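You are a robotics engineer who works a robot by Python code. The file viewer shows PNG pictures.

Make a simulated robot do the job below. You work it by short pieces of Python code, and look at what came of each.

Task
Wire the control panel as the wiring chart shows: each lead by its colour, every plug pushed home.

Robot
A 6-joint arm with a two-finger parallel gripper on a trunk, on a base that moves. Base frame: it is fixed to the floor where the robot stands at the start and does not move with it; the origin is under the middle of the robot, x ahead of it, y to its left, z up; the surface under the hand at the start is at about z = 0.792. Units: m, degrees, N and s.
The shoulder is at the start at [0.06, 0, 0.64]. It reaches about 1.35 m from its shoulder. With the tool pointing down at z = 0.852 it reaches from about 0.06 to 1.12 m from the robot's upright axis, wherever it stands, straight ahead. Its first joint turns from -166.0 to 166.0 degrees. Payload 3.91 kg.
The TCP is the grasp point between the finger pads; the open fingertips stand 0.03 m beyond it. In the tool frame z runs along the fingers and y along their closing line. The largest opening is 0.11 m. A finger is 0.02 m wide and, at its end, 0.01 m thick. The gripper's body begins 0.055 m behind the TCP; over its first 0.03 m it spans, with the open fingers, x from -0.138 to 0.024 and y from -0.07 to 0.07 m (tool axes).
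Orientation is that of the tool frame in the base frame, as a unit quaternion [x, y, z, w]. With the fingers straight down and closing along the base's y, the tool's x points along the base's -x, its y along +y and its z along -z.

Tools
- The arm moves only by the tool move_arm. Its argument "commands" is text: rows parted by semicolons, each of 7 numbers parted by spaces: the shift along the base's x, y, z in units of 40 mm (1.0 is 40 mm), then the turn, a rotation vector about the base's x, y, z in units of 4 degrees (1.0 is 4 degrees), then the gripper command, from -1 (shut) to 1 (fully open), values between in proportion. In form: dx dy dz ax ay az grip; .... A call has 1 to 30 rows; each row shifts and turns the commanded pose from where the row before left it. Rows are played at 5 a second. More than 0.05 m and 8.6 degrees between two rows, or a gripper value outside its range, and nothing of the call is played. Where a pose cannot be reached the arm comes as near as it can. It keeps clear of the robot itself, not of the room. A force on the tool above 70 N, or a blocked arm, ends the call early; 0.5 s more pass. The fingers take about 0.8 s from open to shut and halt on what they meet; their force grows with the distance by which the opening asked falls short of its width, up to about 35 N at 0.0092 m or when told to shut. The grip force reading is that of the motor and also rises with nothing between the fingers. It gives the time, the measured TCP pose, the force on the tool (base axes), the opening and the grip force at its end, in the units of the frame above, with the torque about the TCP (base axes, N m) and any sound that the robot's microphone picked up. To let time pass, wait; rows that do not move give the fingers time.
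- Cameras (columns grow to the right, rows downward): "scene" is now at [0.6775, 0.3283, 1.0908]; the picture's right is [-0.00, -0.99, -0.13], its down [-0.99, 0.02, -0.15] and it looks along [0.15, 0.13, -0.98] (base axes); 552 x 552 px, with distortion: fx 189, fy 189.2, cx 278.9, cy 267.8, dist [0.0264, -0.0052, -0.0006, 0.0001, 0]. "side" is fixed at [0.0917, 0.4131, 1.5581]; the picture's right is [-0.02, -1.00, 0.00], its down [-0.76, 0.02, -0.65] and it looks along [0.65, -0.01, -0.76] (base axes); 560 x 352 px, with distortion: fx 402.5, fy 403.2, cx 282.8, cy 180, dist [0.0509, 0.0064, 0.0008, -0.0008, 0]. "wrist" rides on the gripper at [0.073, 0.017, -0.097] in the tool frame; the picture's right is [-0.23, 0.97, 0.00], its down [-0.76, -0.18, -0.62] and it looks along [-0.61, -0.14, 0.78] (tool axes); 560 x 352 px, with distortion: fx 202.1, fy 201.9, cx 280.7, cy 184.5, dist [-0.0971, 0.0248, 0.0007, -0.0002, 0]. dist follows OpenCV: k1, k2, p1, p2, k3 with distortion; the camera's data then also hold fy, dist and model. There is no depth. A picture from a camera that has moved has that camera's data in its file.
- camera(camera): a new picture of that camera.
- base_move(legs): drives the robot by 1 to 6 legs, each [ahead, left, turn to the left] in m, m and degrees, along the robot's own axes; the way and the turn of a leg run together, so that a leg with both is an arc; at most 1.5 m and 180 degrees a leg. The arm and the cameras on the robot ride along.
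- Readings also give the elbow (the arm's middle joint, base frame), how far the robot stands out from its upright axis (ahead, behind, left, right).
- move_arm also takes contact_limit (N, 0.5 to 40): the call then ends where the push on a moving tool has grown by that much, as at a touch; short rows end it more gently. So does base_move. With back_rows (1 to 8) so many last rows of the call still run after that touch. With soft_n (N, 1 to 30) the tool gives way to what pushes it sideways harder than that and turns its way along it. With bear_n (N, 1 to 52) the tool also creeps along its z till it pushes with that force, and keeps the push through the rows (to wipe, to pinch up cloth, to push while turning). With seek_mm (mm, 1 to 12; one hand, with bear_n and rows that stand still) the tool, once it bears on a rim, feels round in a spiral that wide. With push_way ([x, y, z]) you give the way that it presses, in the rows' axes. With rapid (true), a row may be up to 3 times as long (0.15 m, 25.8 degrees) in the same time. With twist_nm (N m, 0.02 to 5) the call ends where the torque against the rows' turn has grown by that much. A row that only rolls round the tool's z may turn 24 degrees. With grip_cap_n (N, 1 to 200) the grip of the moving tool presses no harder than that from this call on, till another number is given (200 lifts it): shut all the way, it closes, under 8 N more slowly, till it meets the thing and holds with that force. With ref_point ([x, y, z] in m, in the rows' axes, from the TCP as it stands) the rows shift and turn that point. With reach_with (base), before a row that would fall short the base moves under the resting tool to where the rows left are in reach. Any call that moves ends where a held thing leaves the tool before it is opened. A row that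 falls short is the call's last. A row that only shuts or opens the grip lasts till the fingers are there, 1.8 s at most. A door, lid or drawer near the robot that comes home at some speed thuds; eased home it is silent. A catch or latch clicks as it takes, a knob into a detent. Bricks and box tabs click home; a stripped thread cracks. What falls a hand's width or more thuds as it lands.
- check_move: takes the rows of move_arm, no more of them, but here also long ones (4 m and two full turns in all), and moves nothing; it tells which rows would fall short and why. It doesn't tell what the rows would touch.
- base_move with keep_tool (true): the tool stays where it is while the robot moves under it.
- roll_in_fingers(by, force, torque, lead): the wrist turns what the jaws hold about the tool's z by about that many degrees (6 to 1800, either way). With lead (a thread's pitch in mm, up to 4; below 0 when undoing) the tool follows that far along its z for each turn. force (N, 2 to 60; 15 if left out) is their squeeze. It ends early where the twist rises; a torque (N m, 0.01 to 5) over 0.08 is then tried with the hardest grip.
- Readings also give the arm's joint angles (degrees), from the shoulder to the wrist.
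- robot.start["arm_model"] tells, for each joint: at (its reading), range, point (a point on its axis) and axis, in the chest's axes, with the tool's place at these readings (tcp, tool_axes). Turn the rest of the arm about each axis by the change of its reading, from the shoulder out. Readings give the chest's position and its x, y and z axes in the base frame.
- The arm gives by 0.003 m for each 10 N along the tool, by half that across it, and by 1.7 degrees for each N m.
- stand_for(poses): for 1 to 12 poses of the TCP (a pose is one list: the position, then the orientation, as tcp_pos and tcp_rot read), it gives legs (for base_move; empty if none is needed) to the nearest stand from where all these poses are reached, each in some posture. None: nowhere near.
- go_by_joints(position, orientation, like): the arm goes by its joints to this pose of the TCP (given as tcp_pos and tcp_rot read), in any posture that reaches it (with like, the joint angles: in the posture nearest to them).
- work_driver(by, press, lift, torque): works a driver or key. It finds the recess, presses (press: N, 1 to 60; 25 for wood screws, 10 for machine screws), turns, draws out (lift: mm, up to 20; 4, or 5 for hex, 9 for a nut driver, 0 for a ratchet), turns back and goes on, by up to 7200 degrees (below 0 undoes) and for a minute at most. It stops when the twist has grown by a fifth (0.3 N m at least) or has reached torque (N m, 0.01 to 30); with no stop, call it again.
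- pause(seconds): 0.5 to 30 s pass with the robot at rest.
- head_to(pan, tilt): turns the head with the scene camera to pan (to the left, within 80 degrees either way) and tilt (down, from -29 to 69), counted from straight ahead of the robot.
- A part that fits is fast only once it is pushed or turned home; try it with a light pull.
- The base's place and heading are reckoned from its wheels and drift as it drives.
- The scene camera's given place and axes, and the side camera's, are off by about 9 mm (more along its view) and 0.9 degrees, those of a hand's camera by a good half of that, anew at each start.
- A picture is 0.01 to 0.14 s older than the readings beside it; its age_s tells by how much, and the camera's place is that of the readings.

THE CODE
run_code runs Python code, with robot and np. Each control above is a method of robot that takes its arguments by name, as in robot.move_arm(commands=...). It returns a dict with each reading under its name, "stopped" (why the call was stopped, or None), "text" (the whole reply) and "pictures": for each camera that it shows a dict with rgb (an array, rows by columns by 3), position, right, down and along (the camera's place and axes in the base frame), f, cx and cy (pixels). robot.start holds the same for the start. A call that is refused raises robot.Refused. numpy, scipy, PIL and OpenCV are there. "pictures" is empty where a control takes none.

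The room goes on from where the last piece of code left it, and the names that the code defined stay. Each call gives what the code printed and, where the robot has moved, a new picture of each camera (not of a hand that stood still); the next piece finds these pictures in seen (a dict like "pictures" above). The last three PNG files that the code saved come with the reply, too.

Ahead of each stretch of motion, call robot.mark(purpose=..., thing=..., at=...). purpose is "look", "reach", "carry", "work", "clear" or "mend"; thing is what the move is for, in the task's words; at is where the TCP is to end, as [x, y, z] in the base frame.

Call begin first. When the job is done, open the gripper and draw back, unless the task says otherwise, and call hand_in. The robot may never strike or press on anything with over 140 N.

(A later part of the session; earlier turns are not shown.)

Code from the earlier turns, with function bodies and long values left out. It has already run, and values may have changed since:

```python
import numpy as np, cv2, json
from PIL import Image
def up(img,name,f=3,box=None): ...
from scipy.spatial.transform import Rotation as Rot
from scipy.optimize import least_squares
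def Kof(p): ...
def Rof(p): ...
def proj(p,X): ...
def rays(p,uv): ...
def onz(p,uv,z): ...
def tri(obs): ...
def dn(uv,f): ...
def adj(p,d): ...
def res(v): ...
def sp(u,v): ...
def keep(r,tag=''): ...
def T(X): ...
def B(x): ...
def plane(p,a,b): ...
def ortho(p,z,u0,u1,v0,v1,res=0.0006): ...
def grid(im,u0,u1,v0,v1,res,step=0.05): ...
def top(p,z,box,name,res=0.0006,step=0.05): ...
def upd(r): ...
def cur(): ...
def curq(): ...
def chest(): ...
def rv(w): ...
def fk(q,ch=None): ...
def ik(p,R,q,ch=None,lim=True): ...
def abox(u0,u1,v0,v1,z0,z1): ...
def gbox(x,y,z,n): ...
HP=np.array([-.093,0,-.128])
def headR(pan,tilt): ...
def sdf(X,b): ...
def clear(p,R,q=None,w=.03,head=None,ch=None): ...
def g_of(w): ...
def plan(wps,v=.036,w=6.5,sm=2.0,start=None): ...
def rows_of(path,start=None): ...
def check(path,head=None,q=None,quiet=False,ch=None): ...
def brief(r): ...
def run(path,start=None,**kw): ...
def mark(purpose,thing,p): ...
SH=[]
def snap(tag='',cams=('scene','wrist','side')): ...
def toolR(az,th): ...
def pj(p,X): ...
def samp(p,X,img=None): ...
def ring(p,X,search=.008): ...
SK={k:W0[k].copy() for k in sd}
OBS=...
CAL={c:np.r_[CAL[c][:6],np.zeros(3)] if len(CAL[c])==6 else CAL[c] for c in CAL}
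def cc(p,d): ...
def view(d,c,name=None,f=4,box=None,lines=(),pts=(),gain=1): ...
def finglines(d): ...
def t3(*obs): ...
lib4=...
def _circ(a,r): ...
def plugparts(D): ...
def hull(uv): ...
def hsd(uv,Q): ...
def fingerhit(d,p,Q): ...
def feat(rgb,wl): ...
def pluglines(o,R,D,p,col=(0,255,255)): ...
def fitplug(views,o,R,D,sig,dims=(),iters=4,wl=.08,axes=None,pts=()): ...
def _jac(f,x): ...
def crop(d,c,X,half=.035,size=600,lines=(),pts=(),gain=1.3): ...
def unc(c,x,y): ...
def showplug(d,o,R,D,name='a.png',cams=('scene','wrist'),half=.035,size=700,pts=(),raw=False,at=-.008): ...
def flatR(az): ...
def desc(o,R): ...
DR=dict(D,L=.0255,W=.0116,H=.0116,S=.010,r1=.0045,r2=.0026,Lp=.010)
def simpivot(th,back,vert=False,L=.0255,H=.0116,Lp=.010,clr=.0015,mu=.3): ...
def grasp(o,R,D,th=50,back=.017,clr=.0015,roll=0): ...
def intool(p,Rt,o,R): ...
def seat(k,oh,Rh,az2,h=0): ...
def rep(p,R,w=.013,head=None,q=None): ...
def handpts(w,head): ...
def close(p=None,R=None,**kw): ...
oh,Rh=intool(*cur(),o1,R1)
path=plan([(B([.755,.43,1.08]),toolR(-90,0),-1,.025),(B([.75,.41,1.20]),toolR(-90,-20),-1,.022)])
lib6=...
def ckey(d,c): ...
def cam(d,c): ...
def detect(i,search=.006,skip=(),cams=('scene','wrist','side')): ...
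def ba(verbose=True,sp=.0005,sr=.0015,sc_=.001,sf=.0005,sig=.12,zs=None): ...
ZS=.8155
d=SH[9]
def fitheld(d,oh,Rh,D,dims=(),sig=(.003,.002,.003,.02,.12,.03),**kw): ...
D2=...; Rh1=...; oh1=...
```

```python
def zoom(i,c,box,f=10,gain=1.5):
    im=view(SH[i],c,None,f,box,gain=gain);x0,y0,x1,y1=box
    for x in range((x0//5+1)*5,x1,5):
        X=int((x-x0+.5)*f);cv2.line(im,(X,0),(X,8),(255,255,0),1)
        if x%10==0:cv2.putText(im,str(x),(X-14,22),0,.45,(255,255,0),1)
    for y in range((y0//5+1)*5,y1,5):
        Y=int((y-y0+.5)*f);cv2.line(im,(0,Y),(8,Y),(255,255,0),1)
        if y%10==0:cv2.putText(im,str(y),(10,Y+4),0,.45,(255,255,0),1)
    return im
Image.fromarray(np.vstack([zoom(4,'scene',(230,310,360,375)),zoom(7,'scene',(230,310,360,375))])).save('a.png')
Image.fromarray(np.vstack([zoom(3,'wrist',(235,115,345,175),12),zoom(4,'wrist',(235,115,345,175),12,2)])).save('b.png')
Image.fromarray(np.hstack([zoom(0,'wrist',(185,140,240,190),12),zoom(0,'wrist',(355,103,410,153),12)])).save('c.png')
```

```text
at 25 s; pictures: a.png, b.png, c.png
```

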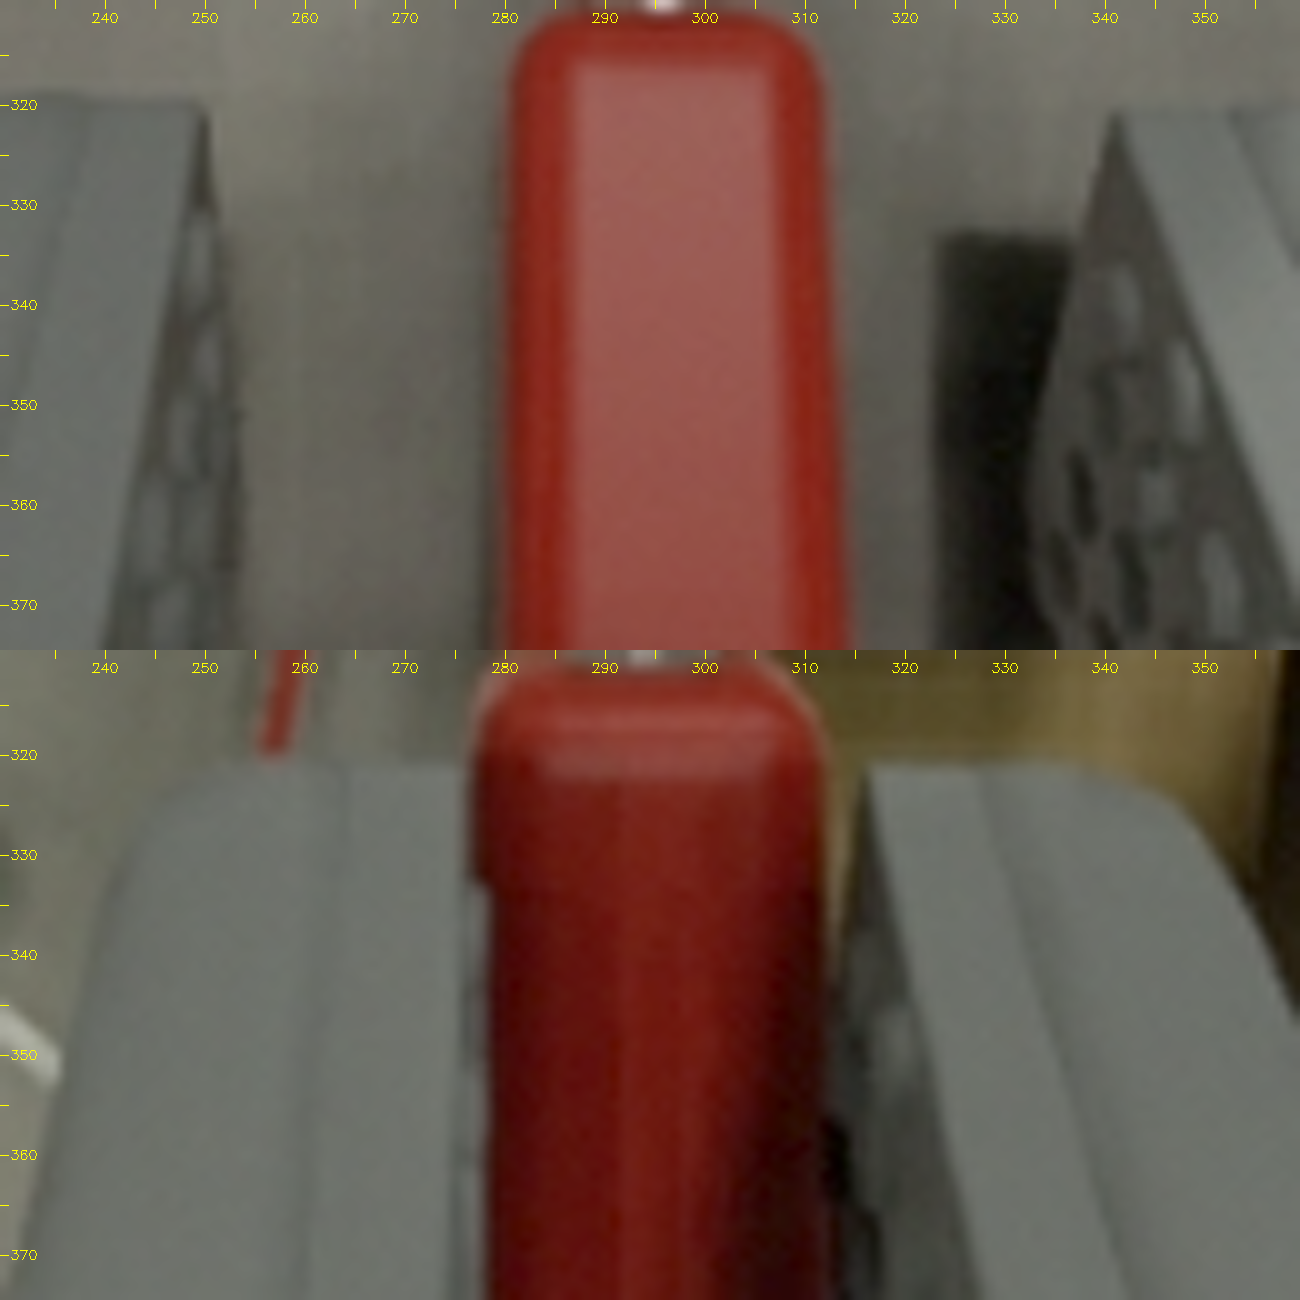

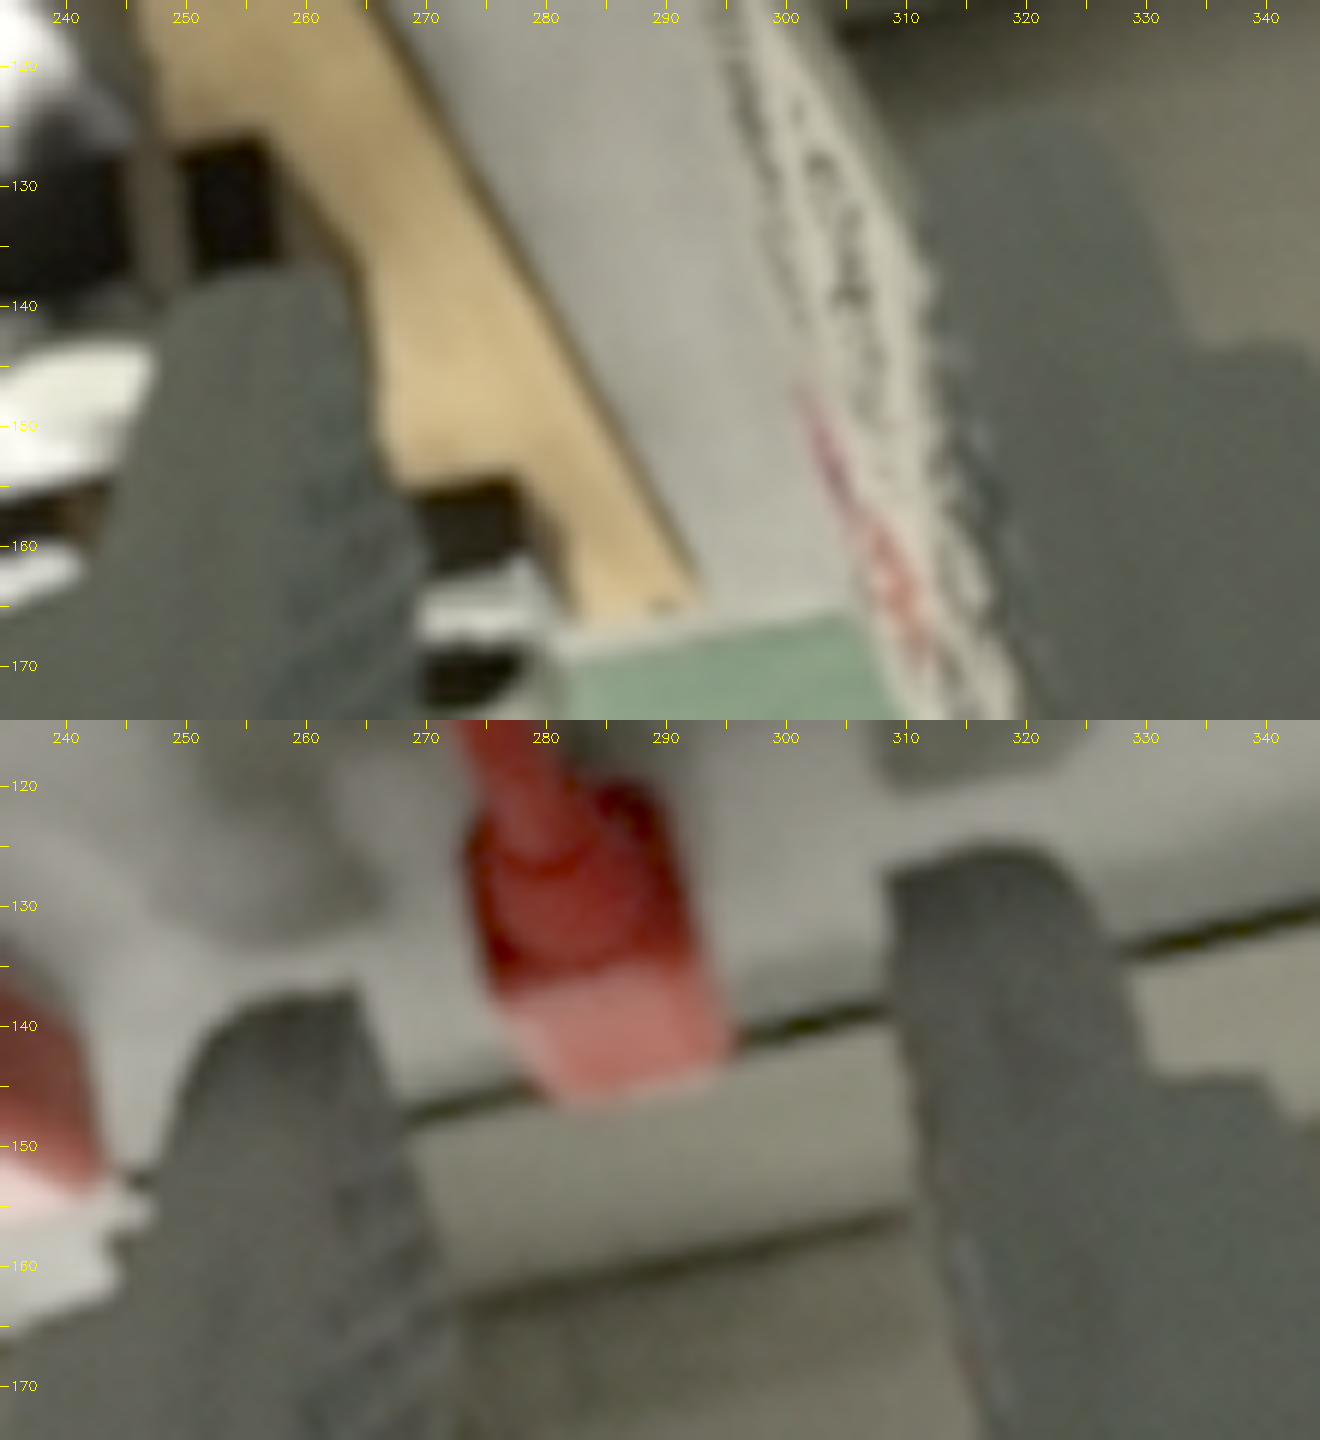

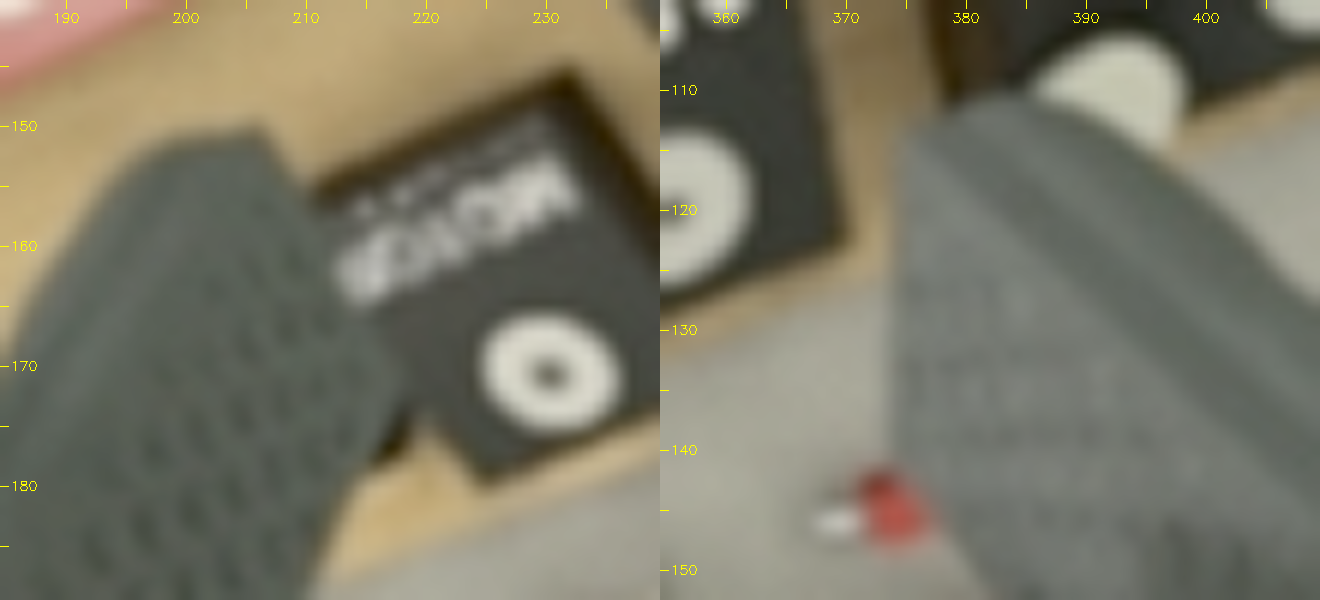

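```python
Rrel=Rot.from_matrix([d['R'].T@Rof(d['wrist']) for d in SH if 'wrist' in d]).mean().as_matrix()
for d in SH:
    if 'wrist' in d:d['R']=Rof(d['wrist'])@Rrel.T
_snap0=snap
def snap(tag='',cams=('scene','wrist','side')):
    d=_snap0(tag,cams)
    if 'wrist' in d:d['R']=Rof(d['wrist'])@Rrel.T
    return d
print([np.round((d['wrist']['position']-d['p'])@d['R']*1000,1) for d in SH if 'wrist' in d])
print([np.round((d['scene']['position']-d['p'])@d['R']*1000,1) for d in SH if 'wrist' in d])
FO=[(4,'scene',-1,1,(250.2,319.6),.3),(4,'scene',-1,-1,(340.8,320.4),.3),(4,'scene',1,1,(254,359),1),(4,'scene',1,-1,(332.2,359),1),(7,'scene',-1,1,(276.3,320.8),.3),(7,'scene',-1,-1,(315.9,320.9),.3),
 (4,'wrist',1,-1,(264.2,136.3),.3),(4,'wrist',1,1,(308,127),.3),(3,'wrist',-1,-1,(270.3,160.5),.8),(0,'wrist',1,-1,(206,149.8),.3),(0,'wrist',-1,-1,(218.5,171.5),.6),(0,'wrist',1,1,(374.8,113.3),.3),(0,'wrist',-1,1,(373.5,140.5),.8),
 (3,'scene',-1,1,tuple(np.array([180,330])+dn((321,184),5)),.5),(3,'scene',-1,-1,tuple(np.array([180,330])+dn((833,188),5)),.5),(3,'scene',1,-1,tuple(np.array([180,330])+dn((792,370),5)),1)]
FG=np.array([.001,.01,.03])
src=lib6[lib6.index('def ba('):]
src=src.replace("E=v[n0:].reshape(-1,6);","E=v[n0:-3].reshape(-1,6);fg=v[-3:];r.append((fg-[.001,.01,.03])/[.001,.0005,.0005])\n        for i,c,sx,sy,uv,sg in FO:\n            dd=SH[i];j=cks.index(ckey(dd,c));r.append((pj(cc(dd[c],v[9*j:9*j+9]),dd['p']+dd['R']@[sx*fg[1],sy*(dd['w']/2+fg[0]),fg[2]])[0]-uv)/sg)\n        ")
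src=src.replace("np.zeros(6*len(ids))]","np.zeros(6*len(ids)),FG]").replace(";v=so.x\n",";v=so.x;FG[:]=v[-3:]\n").replace("print('zs',","print('finger',FG,'zs',")
exec(src);open('lib6b.py','w').write(src)
ba(True,sp=.001,sr=.002)
ba(True,zs=ZS,sp=.001,sr=.002)
for i,c,sx,sy,uv,sg in FO:
    dd=SH[i];print(i,c,sx,sy,np.round(pj(cam(dd,c),dd['p']+dd['R']@[sx*FG[1],sy*(dd['w']/2+FG[0]),FG[2]])[0]-uv,1),end='; ')
FY=0
```

```text
[array([ 71.2,  16.3, -95.7]), array([ 71.1,  16.3, -95.8]), array([ 72. ,  16.1, -97.4]), array([ 71.7,  17. , -97. ]), array([ 71.7,  16.5, -95. ]), array([ 73.3,  17.1, -96.1]), array([ 72.5,  17.9, -95.9]), array([ 71.3,  17.5, -98.1]), array([ 71.2,  17.6, -97.8])]
[array([-127.3,   13.4,  -33.3]), array([-158.3,  -49.7,  -70.2]), array([-64.9,  -0.4, -27. ]), array([-55.8,  -0.2, -28.9]), array([-56.2,   0.1, -27. ]), array([-55.1,   0.6, -27.7]), array([-54.6,   0.6, -28.1]), array([-55.7,   0.4, -29.5]), array([-55.7,   0.4, -29.3])]
scene [-4.7 -5.8 15.5 -5.1 -6.9 -7.7  0.3  0.8  0.1] +- [0.1 0.3 0.5 1.5 1.3 1.7]
scene0_25 [-5.3 -5.2 15.8 -7.4 -1.3 -2.9 -1.5 -0.4 -0.1] +- [0.2 0.3 0.5 1.4 1.3 1.8]
scene8_-9 [-5.1 -4.7 16.  -5.  -3.5 -5.3 -0.1  0.   0. ] +- [0.5 0.6 0.6 2.  1.5 1.7]
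side [-4.3  1.9 -4.3 -1.3 -0.7 -7.8  0.1 -0.1 -0.1] +- [1.8 1.8 2.2 2.  2.1 1.4]
wrist [-4.4  4.6  9.9 -3.7 -7.3  1.6 -0.4 -0.6 -0. ] +- [0.3 0.4 0.5 1.7 1.7 1.4]
finger [0.0009 0.0094 0.0301] zs 0.8127583527813067 0.0008325022780520509 cost 77.41567671831066
0 scene 19 rms 0.03 max 0.11 [ 1.1  0.   0.6 -0.6  0.  -0.4]
0 wrist 19 rms 0.05 max 0.13 [ 1.1  0.   0.6 -0.6  0.  -0.4]
0 side 20 rms 0.05 max 0.11 [ 1.1  0.   0.6 -0.6  0.  -0.4]
2 scene 20 rms 0.04 max 0.08 [ 1.4  0.3 -0.7  2.7 -1.2  0.5]
3 scene 14 rms 0.06 max 0.18 [ 0.4 -0.8  0.3 -0.2 -0.2  0.9]
3 wrist 4 rms 0.11 max 0.23 [ 0.4 -0.8  0.3 -0.2 -0.2  0.9]
7 scene 13 rms 0.04 max 0.09 [-0.3 -0.2 -0.   1.   1.4 -1.4]
7 wrist 11 rms 0.05 max 0.09 [-0.3 -0.2 -0.   1.   1.4 -1.4]
8 scene 3 rms 0.06 max 0.11 [-1.   0.1 -0.2 -0.1  0.7  0.6]
8 wrist 5 rms 0.11 max 0.23 [-1.   0.1 -0.2 -0.1  0.7  0.6]
scene [-4.7 -5.3 14.8 -4.9 -7.1 -7.1  0.3  0.5  0.1] +- [0.1 0.3 0.6 1.5 1.3 1.8]
scene0_25 [-5.3 -4.7 15.2 -7.5 -1.2 -2.2 -1.4 -0.6 -0.1] +- [0.2 0.3 0.6 1.4 1.3 1.8]
scene8_-9 [-5.1 -4.5 14.9 -4.6 -3.4 -4.8 -0.1  0.   0. ] +- [0.5 0.6 0.7 2.  1.5 1.7]
side [-4.7  1.2 -4.1 -1.  -0.5 -7.2  0.1 -0.1 -0. ] +- [1.8 1.8 2.2 2.  2.1 1.4]
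wrist [-4.4  5.1  9.4 -4.1 -7.4  2.1 -0.3 -0.6 -0. ] +- [0.3 0.4 0.6 1.7 1.7 1.4]
finger [0.0008 0.0094 0.0292] zs 0.8151375100623524 0.00035576449765656207 cost 82.49062022421256
0 scene 19 rms 0.03 max 0.11 [ 0.8  0.5  1.3 -0.4  0.3 -0.6]
0 wrist 19 rms 0.05 max 0.13 [ 0.8  0.5  1.3 -0.4  0.3 -0.6]
0 side 20 rms 0.05 max 0.11 [ 0.8  0.5  1.3 -0.4  0.3 -0.6]
2 scene 20 rms 0.04 max 0.09 [ 1.1  0.7  0.1  3.3 -1.4  0.3]
3 scene 14 rms 0.06 max 0.18 [ 0.  -1.5  1.8 -0.4 -0.1  0.8]
3 wrist 4 rms 0.12 max 0.25 [ 0.  -1.5  1.8 -0.4 -0.1  0.8]
7 scene 13 rms 0.04 max 0.08 [-0.7 -0.4  1.   1.2  1.7 -1.6]
7 wrist 11 rms 0.06 max 0.09 [-0.7 -0.4  1.   1.2  1.7 -1.6]
8 scene 3 rms 0.06 max 0.11 [-1.2  0.3  0.1  0.1  1.2  0.4]
8 wrist 5 rms 0.10 max 0.21 [-1.2  0.3  0.1  0.1  1.2  0.4]
4 scene -1 1 [-1.1  0.8]; 4 scene -1 -1 [-0.3  1.1]; 4 scene 1 1 [-1.  -0.5]; 4 scene 1 -1 [-0.2  0.6]; 7 scene -1 1 [ 0.8 -0.9]; 7 scene -1 -1 [ 2.  -0.5]; 4 wrist 1 -1 [-0.2  0.1]; 4 wrist 1 1 [-1.2 -0. ]; 3 wrist -1 -1 [ 0.3 -0.2]; 0 wrist 1 -1 [0.4 0. ]; 0 wrist -1 -1 [-0.8 -0. ]; 0 wrist 1 1 [ 0.2 -0.2]; 0 wrist -1 1 [ 0.5 -0.4]; 3 scene -1 1 [-0.1 -0.1]; 3 scene -1 -1 [-1.  -0.3]; 3 scene 1 -1 [-0.6 -0.1];
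at 25 s; pictures: none, as the robot has not moved
```

```python
for i,d in enumerate(SH):
    if 'wrist' in d:
        w=d['wrist'];sc_=d['scene']
        print(i,'tcp',d['p'],'from wrist cam',w['position']-d['R']@[.073,.017,-.097],'scene',sc_['position'],'rel rot',np.round(np.degrees(Rot.from_matrix(headR(0,29.8).T@d['R'].T@Rof(sc_)).as_rotvec()),2),d['head'], 'age',w['age_s'])
for k in range(3):
    r=robot.camera(camera='wrist');print(r['pictures']['wrist']['position'],r['pictures']['wrist']['along'],[k for k in r])
import glob
for f in sorted(glob.glob('pics/*wrist.json')):
    j=json.load(open(f));print(f,j['position'],j['along'])
```

```text
0 tcp [0.5501 0.3151 1.0577] from wrist cam [0.5519 0.3144 1.0564] scene [0.6775 0.3283 1.0908] rel rot [38.54 -7.58 -1.51] (7.5, -8.8) age 0.022
1 tcp [0.5501 0.3152 1.0573] from wrist cam [0.552  0.3145 1.0561] scene [0.7085 0.2654 1.1273] rel rot [56.05 41.67  0.32] (-40.0, -28.7) age 0.043
3 tcp [0.6933 0.5165 0.8965] from wrist cam [0.6925 0.5159 0.8975] scene [0.6987 0.4894 0.9611] rel rot [ 4.82 -0.02 -0.09] (0.1, 25.1) age 0.035
4 tcp [0.749  0.4949 0.8117] from wrist cam [0.7491 0.4941 0.8127] scene [0.7504 0.4813 0.873 ] rel rot [-0.04 -0.1  -0.04] (0.1, 29.8) age 0.034
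5 tcp [0.747  0.496  0.8077] from wrist cam [0.7469 0.4935 0.8074] scene [0.7496 0.4804 0.868 ] rel rot [-0.02 -0.01 -0.09] (0.1, 29.8) age 0.045
6 tcp [0.7466 0.4954 0.8084] from wrist cam [0.7468 0.4949 0.8076] scene [0.7496 0.4811 0.8683] rel rot [-0.   -0.04 -0.  ] (0.1, 29.8) age 0.03
7 tcp [0.6583 0.487  0.9896] from wrist cam [0.6593 0.4865 0.9887] scene [0.6677 0.4426 1.031 ] rel rot [ 0.01 -0.06 -0.  ] (0.1, 29.8) age 0.018
8 tcp [0.6538 0.5512 1.1986] from wrist cam [0.6547 0.5494 1.199 ] scene [0.6664 0.4901 1.2072] rel rot [ 0.06 -0.04  0.07] (0.1, 29.8) age 0.033
9 tcp [0.6538 0.5512 1.1986] from wrist cam [0.6548 0.5494 1.1988] scene [0.6664 0.4901 1.2071] rel rot [ 0.06 -0.06  0.06] (0.1, 29.8) age 0.042
[0.6636 0.5873 1.315 ] [-0.0723 -0.3244 -0.9432] ['stopped', 'text', 'taken', 'pictures']
[0.6636 0.5873 1.315 ] [-0.0723 -0.3244 -0.9432] ['stopped', 'text', 'taken', 'pictures']
[0.6636 0.5873 1.315 ] [-0.0723 -0.3244 -0.9432] ['stopped', 'text', 'taken', 'pictures']
pics/000_wrist.json [0.4791, 0.3317, 1.1535] [0.6063, -0.1443, -0.782]
pics/001_wrist.json [0.4791, 0.3317, 1.1535] [0.6063, -0.1443, -0.782]
pics/004_wrist.json [0.4793, 0.3319, 1.1532] [0.6056, -0.1452, -0.7824]
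pics/006_wrist.json [0.4793, 0.3319, 1.1532] [0.6056, -0.1452, -0.7824]
pics/011_wrist.json [0.6858, 0.6369, 0.916] [0.0517, -0.9895, -0.1355]
pics/013_wrist.json [0.6858, 0.6369, 0.916] [0.0517, -0.9895, -0.1355]
pics/017_wrist.json [0.7475, 0.6165, 0.8191] [0.0101, -0.9993, -0.0362]
pics/019_wrist.json [0.7475, 0.6165, 0.8191] [0.0101, -0.9993, -0.0362]
pics/022_wrist.json [0.7453, 0.6159, 0.8146] [0.0096, -0.9991, -0.0429]
pics/023_wrist.json [0.7453, 0.6159, 0.8146] [0.0096, -0.9991, -0.0429]
pics/026_wrist.json [0.7451, 0.6173, 0.8147] [0.0105, -0.999, -0.0421]
pics/029_wrist.json [0.658, 0.5838, 1.0632] [0.0095, -0.8036, -0.5951]
pics/031_wrist.json [0.658, 0.5838, 1.0632] [0.0095, -0.8037, -0.595]
pics/034_wrist.json [0.6635, 0.5872, 1.3153] [-0.0721, -0.3237, -0.9434]
pics/036_wrist.json [0.6634, 0.5871, 1.3153] [-0.072, -0.3237, -0.9434]
pics/038_wrist.json [0.6636, 0.5873, 1.315] [-0.0724, -0.3244, -0.9432]
pics/040_wrist.json [0.6636, 0.5873, 1.315] [-0.0723, -0.3244, -0.9432]
pics/041_wrist.json [0.6636, 0.5873, 1.315] [-0.0723, -0.3244, -0.9432]
pics/042_wrist.json [0.6636, 0.5873, 1.315] [-0.0723, -0.3244, -0.9432]
at 28 s; pictures: none, as the robot has not moved
```

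```python
lib7=r'''
WP=np.array([.0722,.0169,-.0966])
def nominal(d,c):
    if c=='wrist':return WP,Rrel
    k=ckey(d,c);Rh=headR(0.05,29.8) if k=='scene' else headR(*d['head']);return HP+Rh@HO,Rh
def fuse(d):
    if 'tcp' not in d:d['tcp']=d['p'].copy()
    Rs=[Rof(d[c])@nominal(d,c)[1].T for c in ('wrist','scene') if c in d and (c=='wrist' or ckey(d,c)=='scene')] or [d['R']]
    R=Rot.from_matrix(Rs).mean().as_matrix()
    ps=[d['tcp']]+[d[c]['position']-R@nominal(d,c)[0] for c in ('wrist','scene') if c in d]
    d['p0']=d['p']=np.mean(ps,0);d['R0']=d['R']=R;return ps
def rig(d,c,cal,p=None,R=None):
    if c=='side':return cc(d[c],cal)
    p=d['p'] if p is None else p;R=d['R'] if R is None else R;o,Rc=nominal(d,c);q=dict(d[c]);q['position']=p+R@o;q['right'],q['down'],q['along']=(R@Rc).T;return cc(q,cal)
def cam(d,c): return rig(d,c,CAL[ckey(d,c)])
def snap(tag='',cams=('scene','wrist','side')):
    d=_snap0(tag,cams);fuse(d);return d
def ba(verbose=True,sp=.0005,sr=.001,sc_=.001,sf=.0005,sig=.1,zs=None):
    ks=list(SK);grp={}
    for (i,c,k),uv in OBS.items():grp.setdefault((i,c),[]).append((ks.index(k),uv))
    ids=sorted({i for i,c in grp});cks=sorted({ckey(SH[i],c) for i,c in grp});m=9*len(cks);n0=m+2*len(ks)+1
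    G={key:([a for a,b in L],np.array([b for a,b in L])) for key,L in grp.items()}
    def hp(v,i):e=v[n0+6*ids.index(i):][:6];return SH[i]['p0']+e[:3],rv(e[3:])@SH[i]['R0']
    def res(v,split=False):
        X=np.c_[v[m:n0-1].reshape(-1,2),np.full(len(ks),v[n0-1])];r=[];D={}
        for (i,c),(ix,uv) in G.items():
            j=cks.index(ckey(SH[i],c));p=rig(SH[i],c,v[9*j:9*j+9],*hp(v,i));Xs=X[ix]
            e=pj(p,Xs)-uv;dist=np.linalg.norm(Xs-p['position'],axis=1);r.append((e/np.hypot(sig,.0001*200/dist)[:,None]).ravel());D[i,c]=e
        if split:return D
        for j,c in enumerate(cks):
            r+=[v[9*j:9*j+3]/np.array([.005,.005,.012]),v[9*j+3:9*j+6]/.01,v[9*j+6:9*j+8]/sc_,v[9*j+8:9*j+9]/sf]
            if c.startswith('scene') and c!='scene':
                j0=cks.index('scene');r+=[(v[9*j:9*j+9]-v[9*j0:9*j0+9])/np.r_[[.0006]*3,[.0015]*3,[.0001]*3]]
        E=v[n0:-3].reshape(-1,6);fg=v[-3:];r+=[(fg-[.001,.01,.03])/[.001,.0005,.0005],E[:,:3].ravel()/sp,E[:,3:].ravel()/sr]
        for i,c,sx,sy,uv,sg in FO:
            dd=SH[i];j=cks.index(ckey(dd,c));r.append((pj(rig(dd,c,v[9*j:9*j+9]),dd['p']+dd['R']@[sx*fg[1],sy*(dd['w']/2+fg[0]),fg[2]])[0]-uv)/sg)
        if zs:r.append([(v[n0-1]-zs)/.0003])
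        return np.concatenate(r)
    v0=np.r_[np.concatenate([CAL[c] for c in cks]),np.ravel([SK[k][:2] for k in ks]),SK[ks[0]][2],np.zeros(6*len(ids)),FG]
    so=least_squares(res,v0,loss='soft_l1',f_scale=2,x_scale=.001,max_nfev=15);v=so.x;FG[:]=v[-3:]
    for j,c in enumerate(cks):CAL[c]=v[9*j:9*j+9]
    for j,k in enumerate(ks):SK[k]=np.r_[v[m+2*j:m+2+2*j],v[n0-1]]
    if verbose:
        sd_=np.sqrt(np.diag(np.linalg.inv(so.jac.T@so.jac)))
        for j,c in enumerate(cks):print(c,np.round(CAL[c]*1000,1),'+-',np.round(sd_[9*j:9*j+6]*1000,1))
        print('finger',FG,'zs',v[n0-1],sd_[n0-1],'cost',so.cost);D=res(v,True)
        for (i,c),e in D.items():print(i,c,len(e),'rms %.2f max %.2f'%(np.sqrt((e**2).mean()),np.abs(e).max()),np.round(v[n0+6*ids.index(i):][:6]*1000,1))
    for i in ids:SH[i]['p'],SH[i]['R']=hp(v,i)
def locate(i,skip=(),sp=.0007,sr=.0015):
    """refine the hand's pose in snap i on the socket rings"""
    d=SH[i];d['p'],d['R']=d['p0'],d['R0'];n=detect(i,.005,skip);L=[(c,k,uv) for (j,c,k),uv in OBS.items() if j==i and c!='side']
    if not L:print(' no rings');return
    def res(e):
        ps={c:rig(d,c,CAL[ckey(d,c)],d['p0']+e[:3],rv(e[3:])@d['R0']) for c in ('scene','wrist') if c in d}
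        return np.concatenate([e/np.r_[[sp]*3,[sr]*3]]+[(pj(ps[c],SK[k])[0]-uv)/np.hypot(.1,.03/np.linalg.norm(SK[k]-ps[c]['position'])) for c,k,uv in L])
    so=least_squares(res,np.zeros(6),loss='cauchy',f_scale=2,x_scale=.001);e=so.x;d['p'],d['R']=d['p0']+e[:3],rv(e[3:])@d['R0'];rr=np.abs(so.fun[6:]).reshape(-1,2).max(1)
    for (c,k,uv),x in zip(L,rr):
        if x>4:del OBS[(i,c,k)]
    print(' rings',sum(c=='scene' for c,k,u in L),'+',sum(c=='wrist' for c,k,u in L),'bad',int((rr>4).sum()),'shift',np.round(e*1000,1),'res %.1f'%np.median(rr))
'''
open('lib7.py','w').write(lib7);exec(lib7)
A=[];b=[]
for d in SH:
    R=Rof(d['wrist'])@Rrel.T if 'wrist' in d else d['R'];p=(d['p']+d['wrist']['position']-R@WP)/2 if 'wrist' in d else d['p']
    A.append(np.c_[np.eye(3),headR(*d['head'])]);b.append(R.T@(d['scene']['position']-p))
x=np.linalg.lstsq(np.vstack(A),np.concatenate(b),rcond=None)[0];HP=x[:3];HO=x[3:];print(x,np.round((np.vstack(A)@x-np.concatenate(b))*1000,1))
for d in SH:print(np.round((np.array(fuse(d))-d['p'])*1000,1).tolist())
ba(True)
for i in (0,1,2,3,7,8):detect(i,.004)
ba(True)
```

```text
[-0.0846 -0.0005 -0.1316 -0.0007 -0.0263  0.1039] [ 0.3 -0.6 -0.1  0.2 -1.  -0.4  1.7 -0.3  0.   0.4  0.3  0.3 -0.3  0.7  0.3  0.1  0.  -0.5 -0.2 -0.1 -0.4 -1.   0.3  0.1 -0.6  0.3  0.4 -0.6  0.3
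  0.4]
[[-0.6, 0.1, 0.5], [0.4, -0.5, -0.4], [0.2, 0.4, -0.1]]
[[-0.6, -0.0, 0.5], [0.5, -0.6, -0.3], [0.1, 0.7, -0.3]]
[[-0.8, -0.1, -0.0], [0.8, 0.1, 0.0]]
[[0.5, -0.1, -0.5], [-0.4, 0.2, 0.2], [-0.2, -0.1, 0.3]]
[[0.1, -0.1, -0.3], [0.3, -0.1, 0.3], [-0.4, 0.2, -0.0]]
[[0.0, 1.0, 0.4], [-0.1, -0.7, -0.2], [0.1, -0.3, -0.2]]
[[-0.1, -0.1, 0.7], [-0.0, 0.2, -0.4], [0.2, -0.1, -0.3]]
[[-0.3, -0.5, 0.4], [0.6, -0.2, -0.3], [-0.3, 0.6, -0.1]]
[[-0.3, 0.5, -0.7], [0.5, -0.8, 0.4], [-0.1, 0.3, 0.3]]
[[-0.3, 0.5, -0.6], [0.5, -0.8, 0.2], [-0.2, 0.3, 0.3]]
scene [-4.6 -5.2 14.9 -5.5 -5.3 -5.1 -0.5  0.1 -0. ] +- [0.1 0.2 0.4 0.9 0.8 1.1]
scene0_25 [-4.7 -5.3 14.8 -5.8 -1.7 -3.8 -0.8  0.1 -0. ] +- [0.1 0.2 0.4 0.9 0.7 1.1]
scene8_-9 [-5.9 -4.9 15.1 -4.7 -4.6 -5.5 -0.5  0.1 -0. ] +- [0.3 0.3 0.5 1.1 0.8 1.2]
side [-4.7  1.4 -3.9 -1.2 -0.4 -7.   0.  -0.2 -0. ] +- [1.4 1.5 1.6 1.7 1.7 1. ]
wrist [-4.5  5.4  9.9 -4.2 -7.9  2.6 -0.6 -0.7  0. ] +- [0.2 0.3 0.5 1.3 1.1 1. ]
finger [0.0008 0.0095 0.0298] zs 0.8142243018550914 0.0006255967950457382 cost 71.16396624317578
0 scene 19 rms 0.03 max 0.10 [ 0.6 -0.   0.4  0.2 -0.1 -0. ]
0 wrist 19 rms 0.05 max 0.14 [ 0.6 -0.   0.4  0.2 -0.1 -0. ]
0 side 20 rms 0.05 max 0.12 [ 0.6 -0.   0.4  0.2 -0.1 -0. ]
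2 scene 20 rms 0.04 max 0.08 [ 0.8  1.  -0.4  0.6 -0.2  0.8]
3 scene 14 rms 0.04 max 0.11 [-0.  -0.9  0.7 -1.2  0.4 -0.1]
3 wrist 4 rms 0.09 max 0.21 [-0.  -0.9  0.7 -1.2  0.4 -0.1]
7 scene 13 rms 0.04 max 0.10 [-0.4  0.2  0.   0.4  0.1 -0.8]
7 wrist 11 rms 0.06 max 0.15 [-0.4  0.2  0.   0.4  0.1 -0.8]
8 scene 3 rms 0.05 max 0.07 [-0.4  0.2 -0.2  0.1  0.2  0. ]
8 wrist 5 rms 0.07 max 0.16 [-0.4  0.2 -0.2  0.1  0.2  0. ]
scene [-4.7 -5.3 14.9 -5.6 -4.9 -5.  -0.5  0.2 -0.1] +- [0.1 0.2 0.4 0.8 0.7 0.9]
scene-40_-29 [-5.9 -5.5 14.  -6.  -6.7 -5.6 -0.4  0.2 -0.1] +- [0.6 0.4 0.5 1.3 1.5 1.4]
scene0_25 [-4.5 -5.3 14.9 -5.2 -1.6 -4.5 -0.4  0.2 -0.1] +- [0.1 0.2 0.4 0.8 0.7 1. ]
scene8_-9 [-5.7 -5.  15.2 -4.8 -4.8 -5.7 -0.4  0.2 -0. ] +- [0.3 0.3 0.4 1.1 0.8 1. ]
side [-4.7  1.6 -4.1 -1.3 -0.4 -7.2  0.  -0.2 -0.1] +- [1.4 1.5 1.4 1.7 1.6 0.8]
wrist [-4.4  5.3 10.  -4.3 -8.1  2.1 -0.5 -1.   0.1] +- [0.2 0.3 0.4 1.2 1.  0.8]
finger [0.0009 0.0095 0.0298] zs 0.8138953269601453 0.0005658372128598284 cost 100.00281590439295
0 scene 19 rms 0.04 max 0.09 [ 0.4  0.1  0.3 -0.  -0.1 -0.1]
0 wrist 19 rms 0.05 max 0.13 [ 0.4  0.1  0.3 -0.  -0.1 -0.1]
0 side 20 rms 0.05 max 0.12 [ 0.4  0.1  0.3 -0.  -0.1 -0.1]
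1 scene 4 rms 0.14 max 0.27 [ 0.5 -0.   0.4 -0.2 -0.1 -0.4]
1 wrist 19 rms 0.05 max 0.17 [ 0.5 -0.   0.4 -0.2 -0.1 -0.4]
2 scene 20 rms 0.05 max 0.16 [ 0.7  1.  -0.5  0.3 -0.   0.6]
3 scene 15 rms 0.31 max 1.64 [-0.2 -0.9  0.5 -0.9  0.3  0. ]
3 wrist 4 rms 0.10 max 0.20 [-0.2 -0.9  0.5 -0.9  0.3  0. ]
7 scene 13 rms 0.05 max 0.13 [-0.4  0.3 -0.2  0.5 -0.  -0.6]
7 wrist 11 rms 0.07 max 0.20 [-0.4  0.3 -0.2  0.5 -0.  -0.6]
8 scene 3 rms 0.05 max 0.07 [-0.4  0.3 -0.3  0.2  0.1  0. ]
8 wrist 5 rms 0.07 max 0.17 [-0.4  0.3 -0.3  0.2  0.1  0. ]
at 28 s; pictures: none, as the robot has not moved
```

```python
src=lib4[lib4.index('def fitplug('):lib4.index('def _jac')]
src=src.replace("            fg=F[sd_<","""            if 'hue' in D and (it<2 or not local):
                hv=np.array(D['hue']);tr=np.linalg.norm(hv);hv=hv/tr;t=F[:,:2]@hv-D.get('hs',1.2)*np.abs(F[:,:2]@[-hv[1],hv[0]])
                dat.append((p,Q.astype(float),np.clip((t/tr-.15)/.4,0,1)));continue
            fg=F[sd_<""").replace("pts=()):","pts=(),local=False):").replace("w=d['w']/2+.0010","w=d['w']/2+.0008")
exec(src);open('lib4b.py','w').write(src)
def huesample(d,c,X):
    p=cam(d,c);u,v_=np.round(pj(p,X)[0]).astype(int);return np.median(feat(p['rgb'][v_-1:v_+2,u-1:u+2].reshape(-1,3),0),0)[:2]
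DR['r']=.0025
oi=B([.8285,.306,.786]);Ri=flatR(-92.5)
print(huesample(SH[4],'scene',oi-.012*Ri[:,0]),huesample(SH[3],'scene',oi-.012*Ri[:,0]),huesample(SH[3],'wrist',oi-.012*Ri[:,0]))
DR['hue']=(.33,.17)
for i in (3,4,5,6):
    d=SH[i];o_,R_,D_=fitplug([(d,'scene'),(d,'wrist')],oi,Ri,DR,[.003,.003,.003,.02,.02,.05],dims=('L','W','H','r1'));desc(o_,R_);print({k:round(D_[k],4) for k in ('L','W','H','r1')})
showplug(d,o_,R_,D_,'b.png',size=600,half=.028)
oh,Rh=intool(d['p'],d['R'],o_,R_)
for i in (6,7,9):oh1,Rh1,D2=fitheld(SH[i],oh,Rh,D_)
d=SH[9];showplug(d,d['p']+d['R']@oh1,d['R']@Rh1,D2,size=600,half=.028)
```

```text
[0.2931 0.2034] [0.3545 0.2445] [0.4444 0.314 ]
 fit: moved mm [1.4 0.2 0.2] deg [ 0.1 -0.1  0.3] +- [0.3 0.2 0.5] [1.1 1.  0.6] views 2 rms 0.16
 plug front [0.8286 0.3046 0.7862] az -92.2 pitch 0.1 roll 0.1
{'L': np.float64(0.0262), 'W': np.float64(0.0118), 'H': np.float64(0.0111), 'r1': np.float64(0.0045)}
 fit: moved mm [ 0.8  0.3 -0.1] deg [-1.3 -0.7 -0.9] +- [0.1 0.1 0.3] [0.9 0.8 0.2] views 2 rms 0.12
 plug front [0.8287 0.3052 0.7859] az -93.4 pitch 0.7 roll -1.3
{'L': np.float64(0.0258), 'W': np.float64(0.012), 'H': np.float64(0.0112), 'r1': np.float64(0.0044)}
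 fit: moved mm [ 0.  -0.1  0.1] deg [-1.9 -0.7 -0.9] +- [0.1 0.1 0.3] [0.8 0.7 0.2] views 2 rms 0.13
 plug front [0.8284 0.306  0.7861] az -93.3 pitch 0.7 roll -1.9
{'L': np.float64(0.0259), 'W': np.float64(0.012), 'H': np.float64(0.0114), 'r1': np.float64(0.0045)}
 fit: moved mm [ 0.  -0.6 -0.1] deg [ 0.5 -1.4  0.4] +- [0.1 0.1 0.3] [0.8 0.7 0.2] views 2 rms 0.16
 plug front [0.8279 0.306  0.7859] az -92.1 pitch 1.4 roll 0.5
{'L': np.float64(0.0264), 'W': np.float64(0.0117), 'H': np.float64(0.0123), 'r1': np.float64(0.0047)}
 fit: moved mm [0.  0.  0.2] deg [ 0.  -0.5  0.1] +- [0.1 0.1 0.2] [0.5 0.6 0.2] views 2 rms 0.16
 in hand [-5.3  0.1 39.6] lean 47.8 side 0.5 roll -0.7 tip [-12.    0.2  47. ] {}
 fit: moved mm [-1.3 -0.2  2.3] deg [ -0.3 -22.2   0.3] +- [0.1 0.1 0.3] [0.7 1.  0.3] views 2 rms 0.22
 in hand [-6.  -0.2 37.3] lean 26.0 side 0.5 roll -0.6 tip [-15.   -0.1  41.6] {}
 fit: moved mm [-2.3  0.1  2.8] deg [  0.2 -22.2   0.7] +- [0.1 0.1 0.3] [0.6 1.  0.2] views 2 rms 0.29
 in hand [-5.8  0.1 36.2] lean 26.0 side 0.8 roll -1.1 tip [-14.7   0.2  40.6] {}
at 28 s; pictures: b.png, a.png
```

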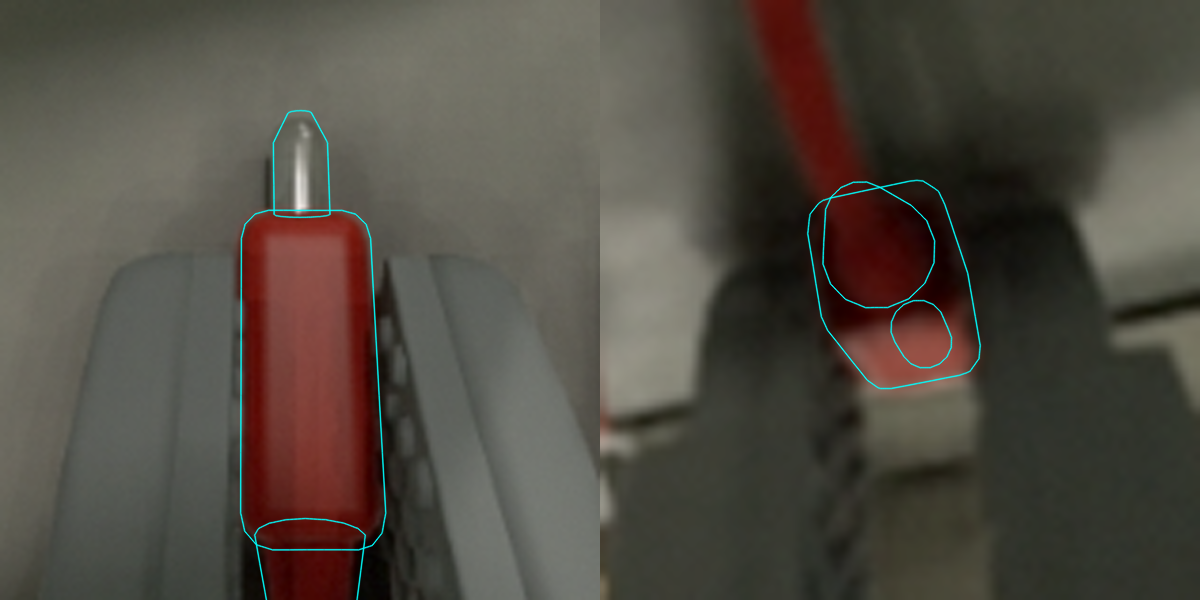

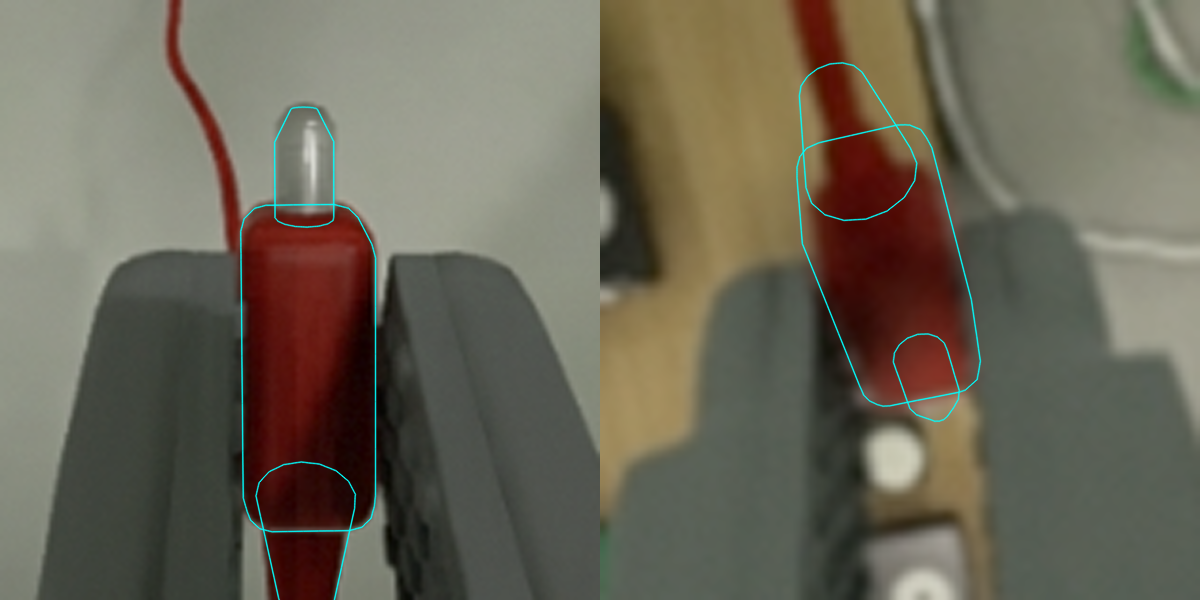

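```python
DR.update(L=.026,W=.012,H=.0115,r1=.0045,r2=.0027,hue=(.33,.225),hs=2.5)
Image.fromarray(np.hstack([zoom(i,'wrist',(266,108,306,164),9) for i in (6,7,8,9)])).save('a.png')
Image.fromarray(np.hstack([zoom(i,'scene',(266,275,326,435),6) for i in (6,7,8,9)])).save('b.png')
ims=[]
for i in (6,7,8,9):
    oh1,Rh1,D2=fitheld(SH[i],oh,Rh,DR,sig=(.003,.002,.003,.02,.3,.03),local=True,iters=5);d=SH[i]
    o_,R_=d['p']+d['R']@oh1,d['R']@Rh1
    ims.append(np.vstack([crop(d,c,o_-.012*R_[:,0],.028,360,pluglines(o_,R_,DR,cam(d,c))) for c in ('scene','wrist')]))
Image.fromarray(np.hstack(ims)).save('c.png')
```

```text
fit: moved mm [-0.   0.   0.3] deg [ 0.1 -0.8  0. ] +- [0.1 0.1 0.2] [0.9 0.7 0.2] views 2 rms 0.15
 in hand [-5.4  0.1 39.5] lean 47.5 side 0.4 roll -0.8 tip [-12.1   0.2  46.9] {}
 fit: moved mm [-1.7 -0.2  2.3] deg [ -0.  -23.4   0.5] +- [0.1 0.1 0.3] [0.7 1.  0.2] views 2 rms 0.21
 in hand [-5.7 -0.2 36.9] lean 24.9 side 0.6 roll -0.9 tip [-14.8  -0.1  41.1] {}
 fit: moved mm [-2.3 -0.2  2.5] deg [ -0.1 -20.2  -0.3] +- [0.1 0.1 0.3] [0.8 1.  0.2] views 2 rms 0.25
 in hand [-5.5 -0.2 36.4] lean 28.1 side -0.1 roll -0.7 tip [-14.3  -0.2  41.1] {}
 fit: moved mm [-2.4  0.   2.7] deg [  0.2 -21.8   0.7] +- [0.1 0.1 0.3] [0.7 1.  0.2] views 2 rms 0.26
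 in hand [-5.5  0.1 36.1] lean 26.4 side 0.7 roll -1.1 tip [-14.5   0.2  40.6] {}
at 28 s; pictures: a.png, b.png, c.png
```

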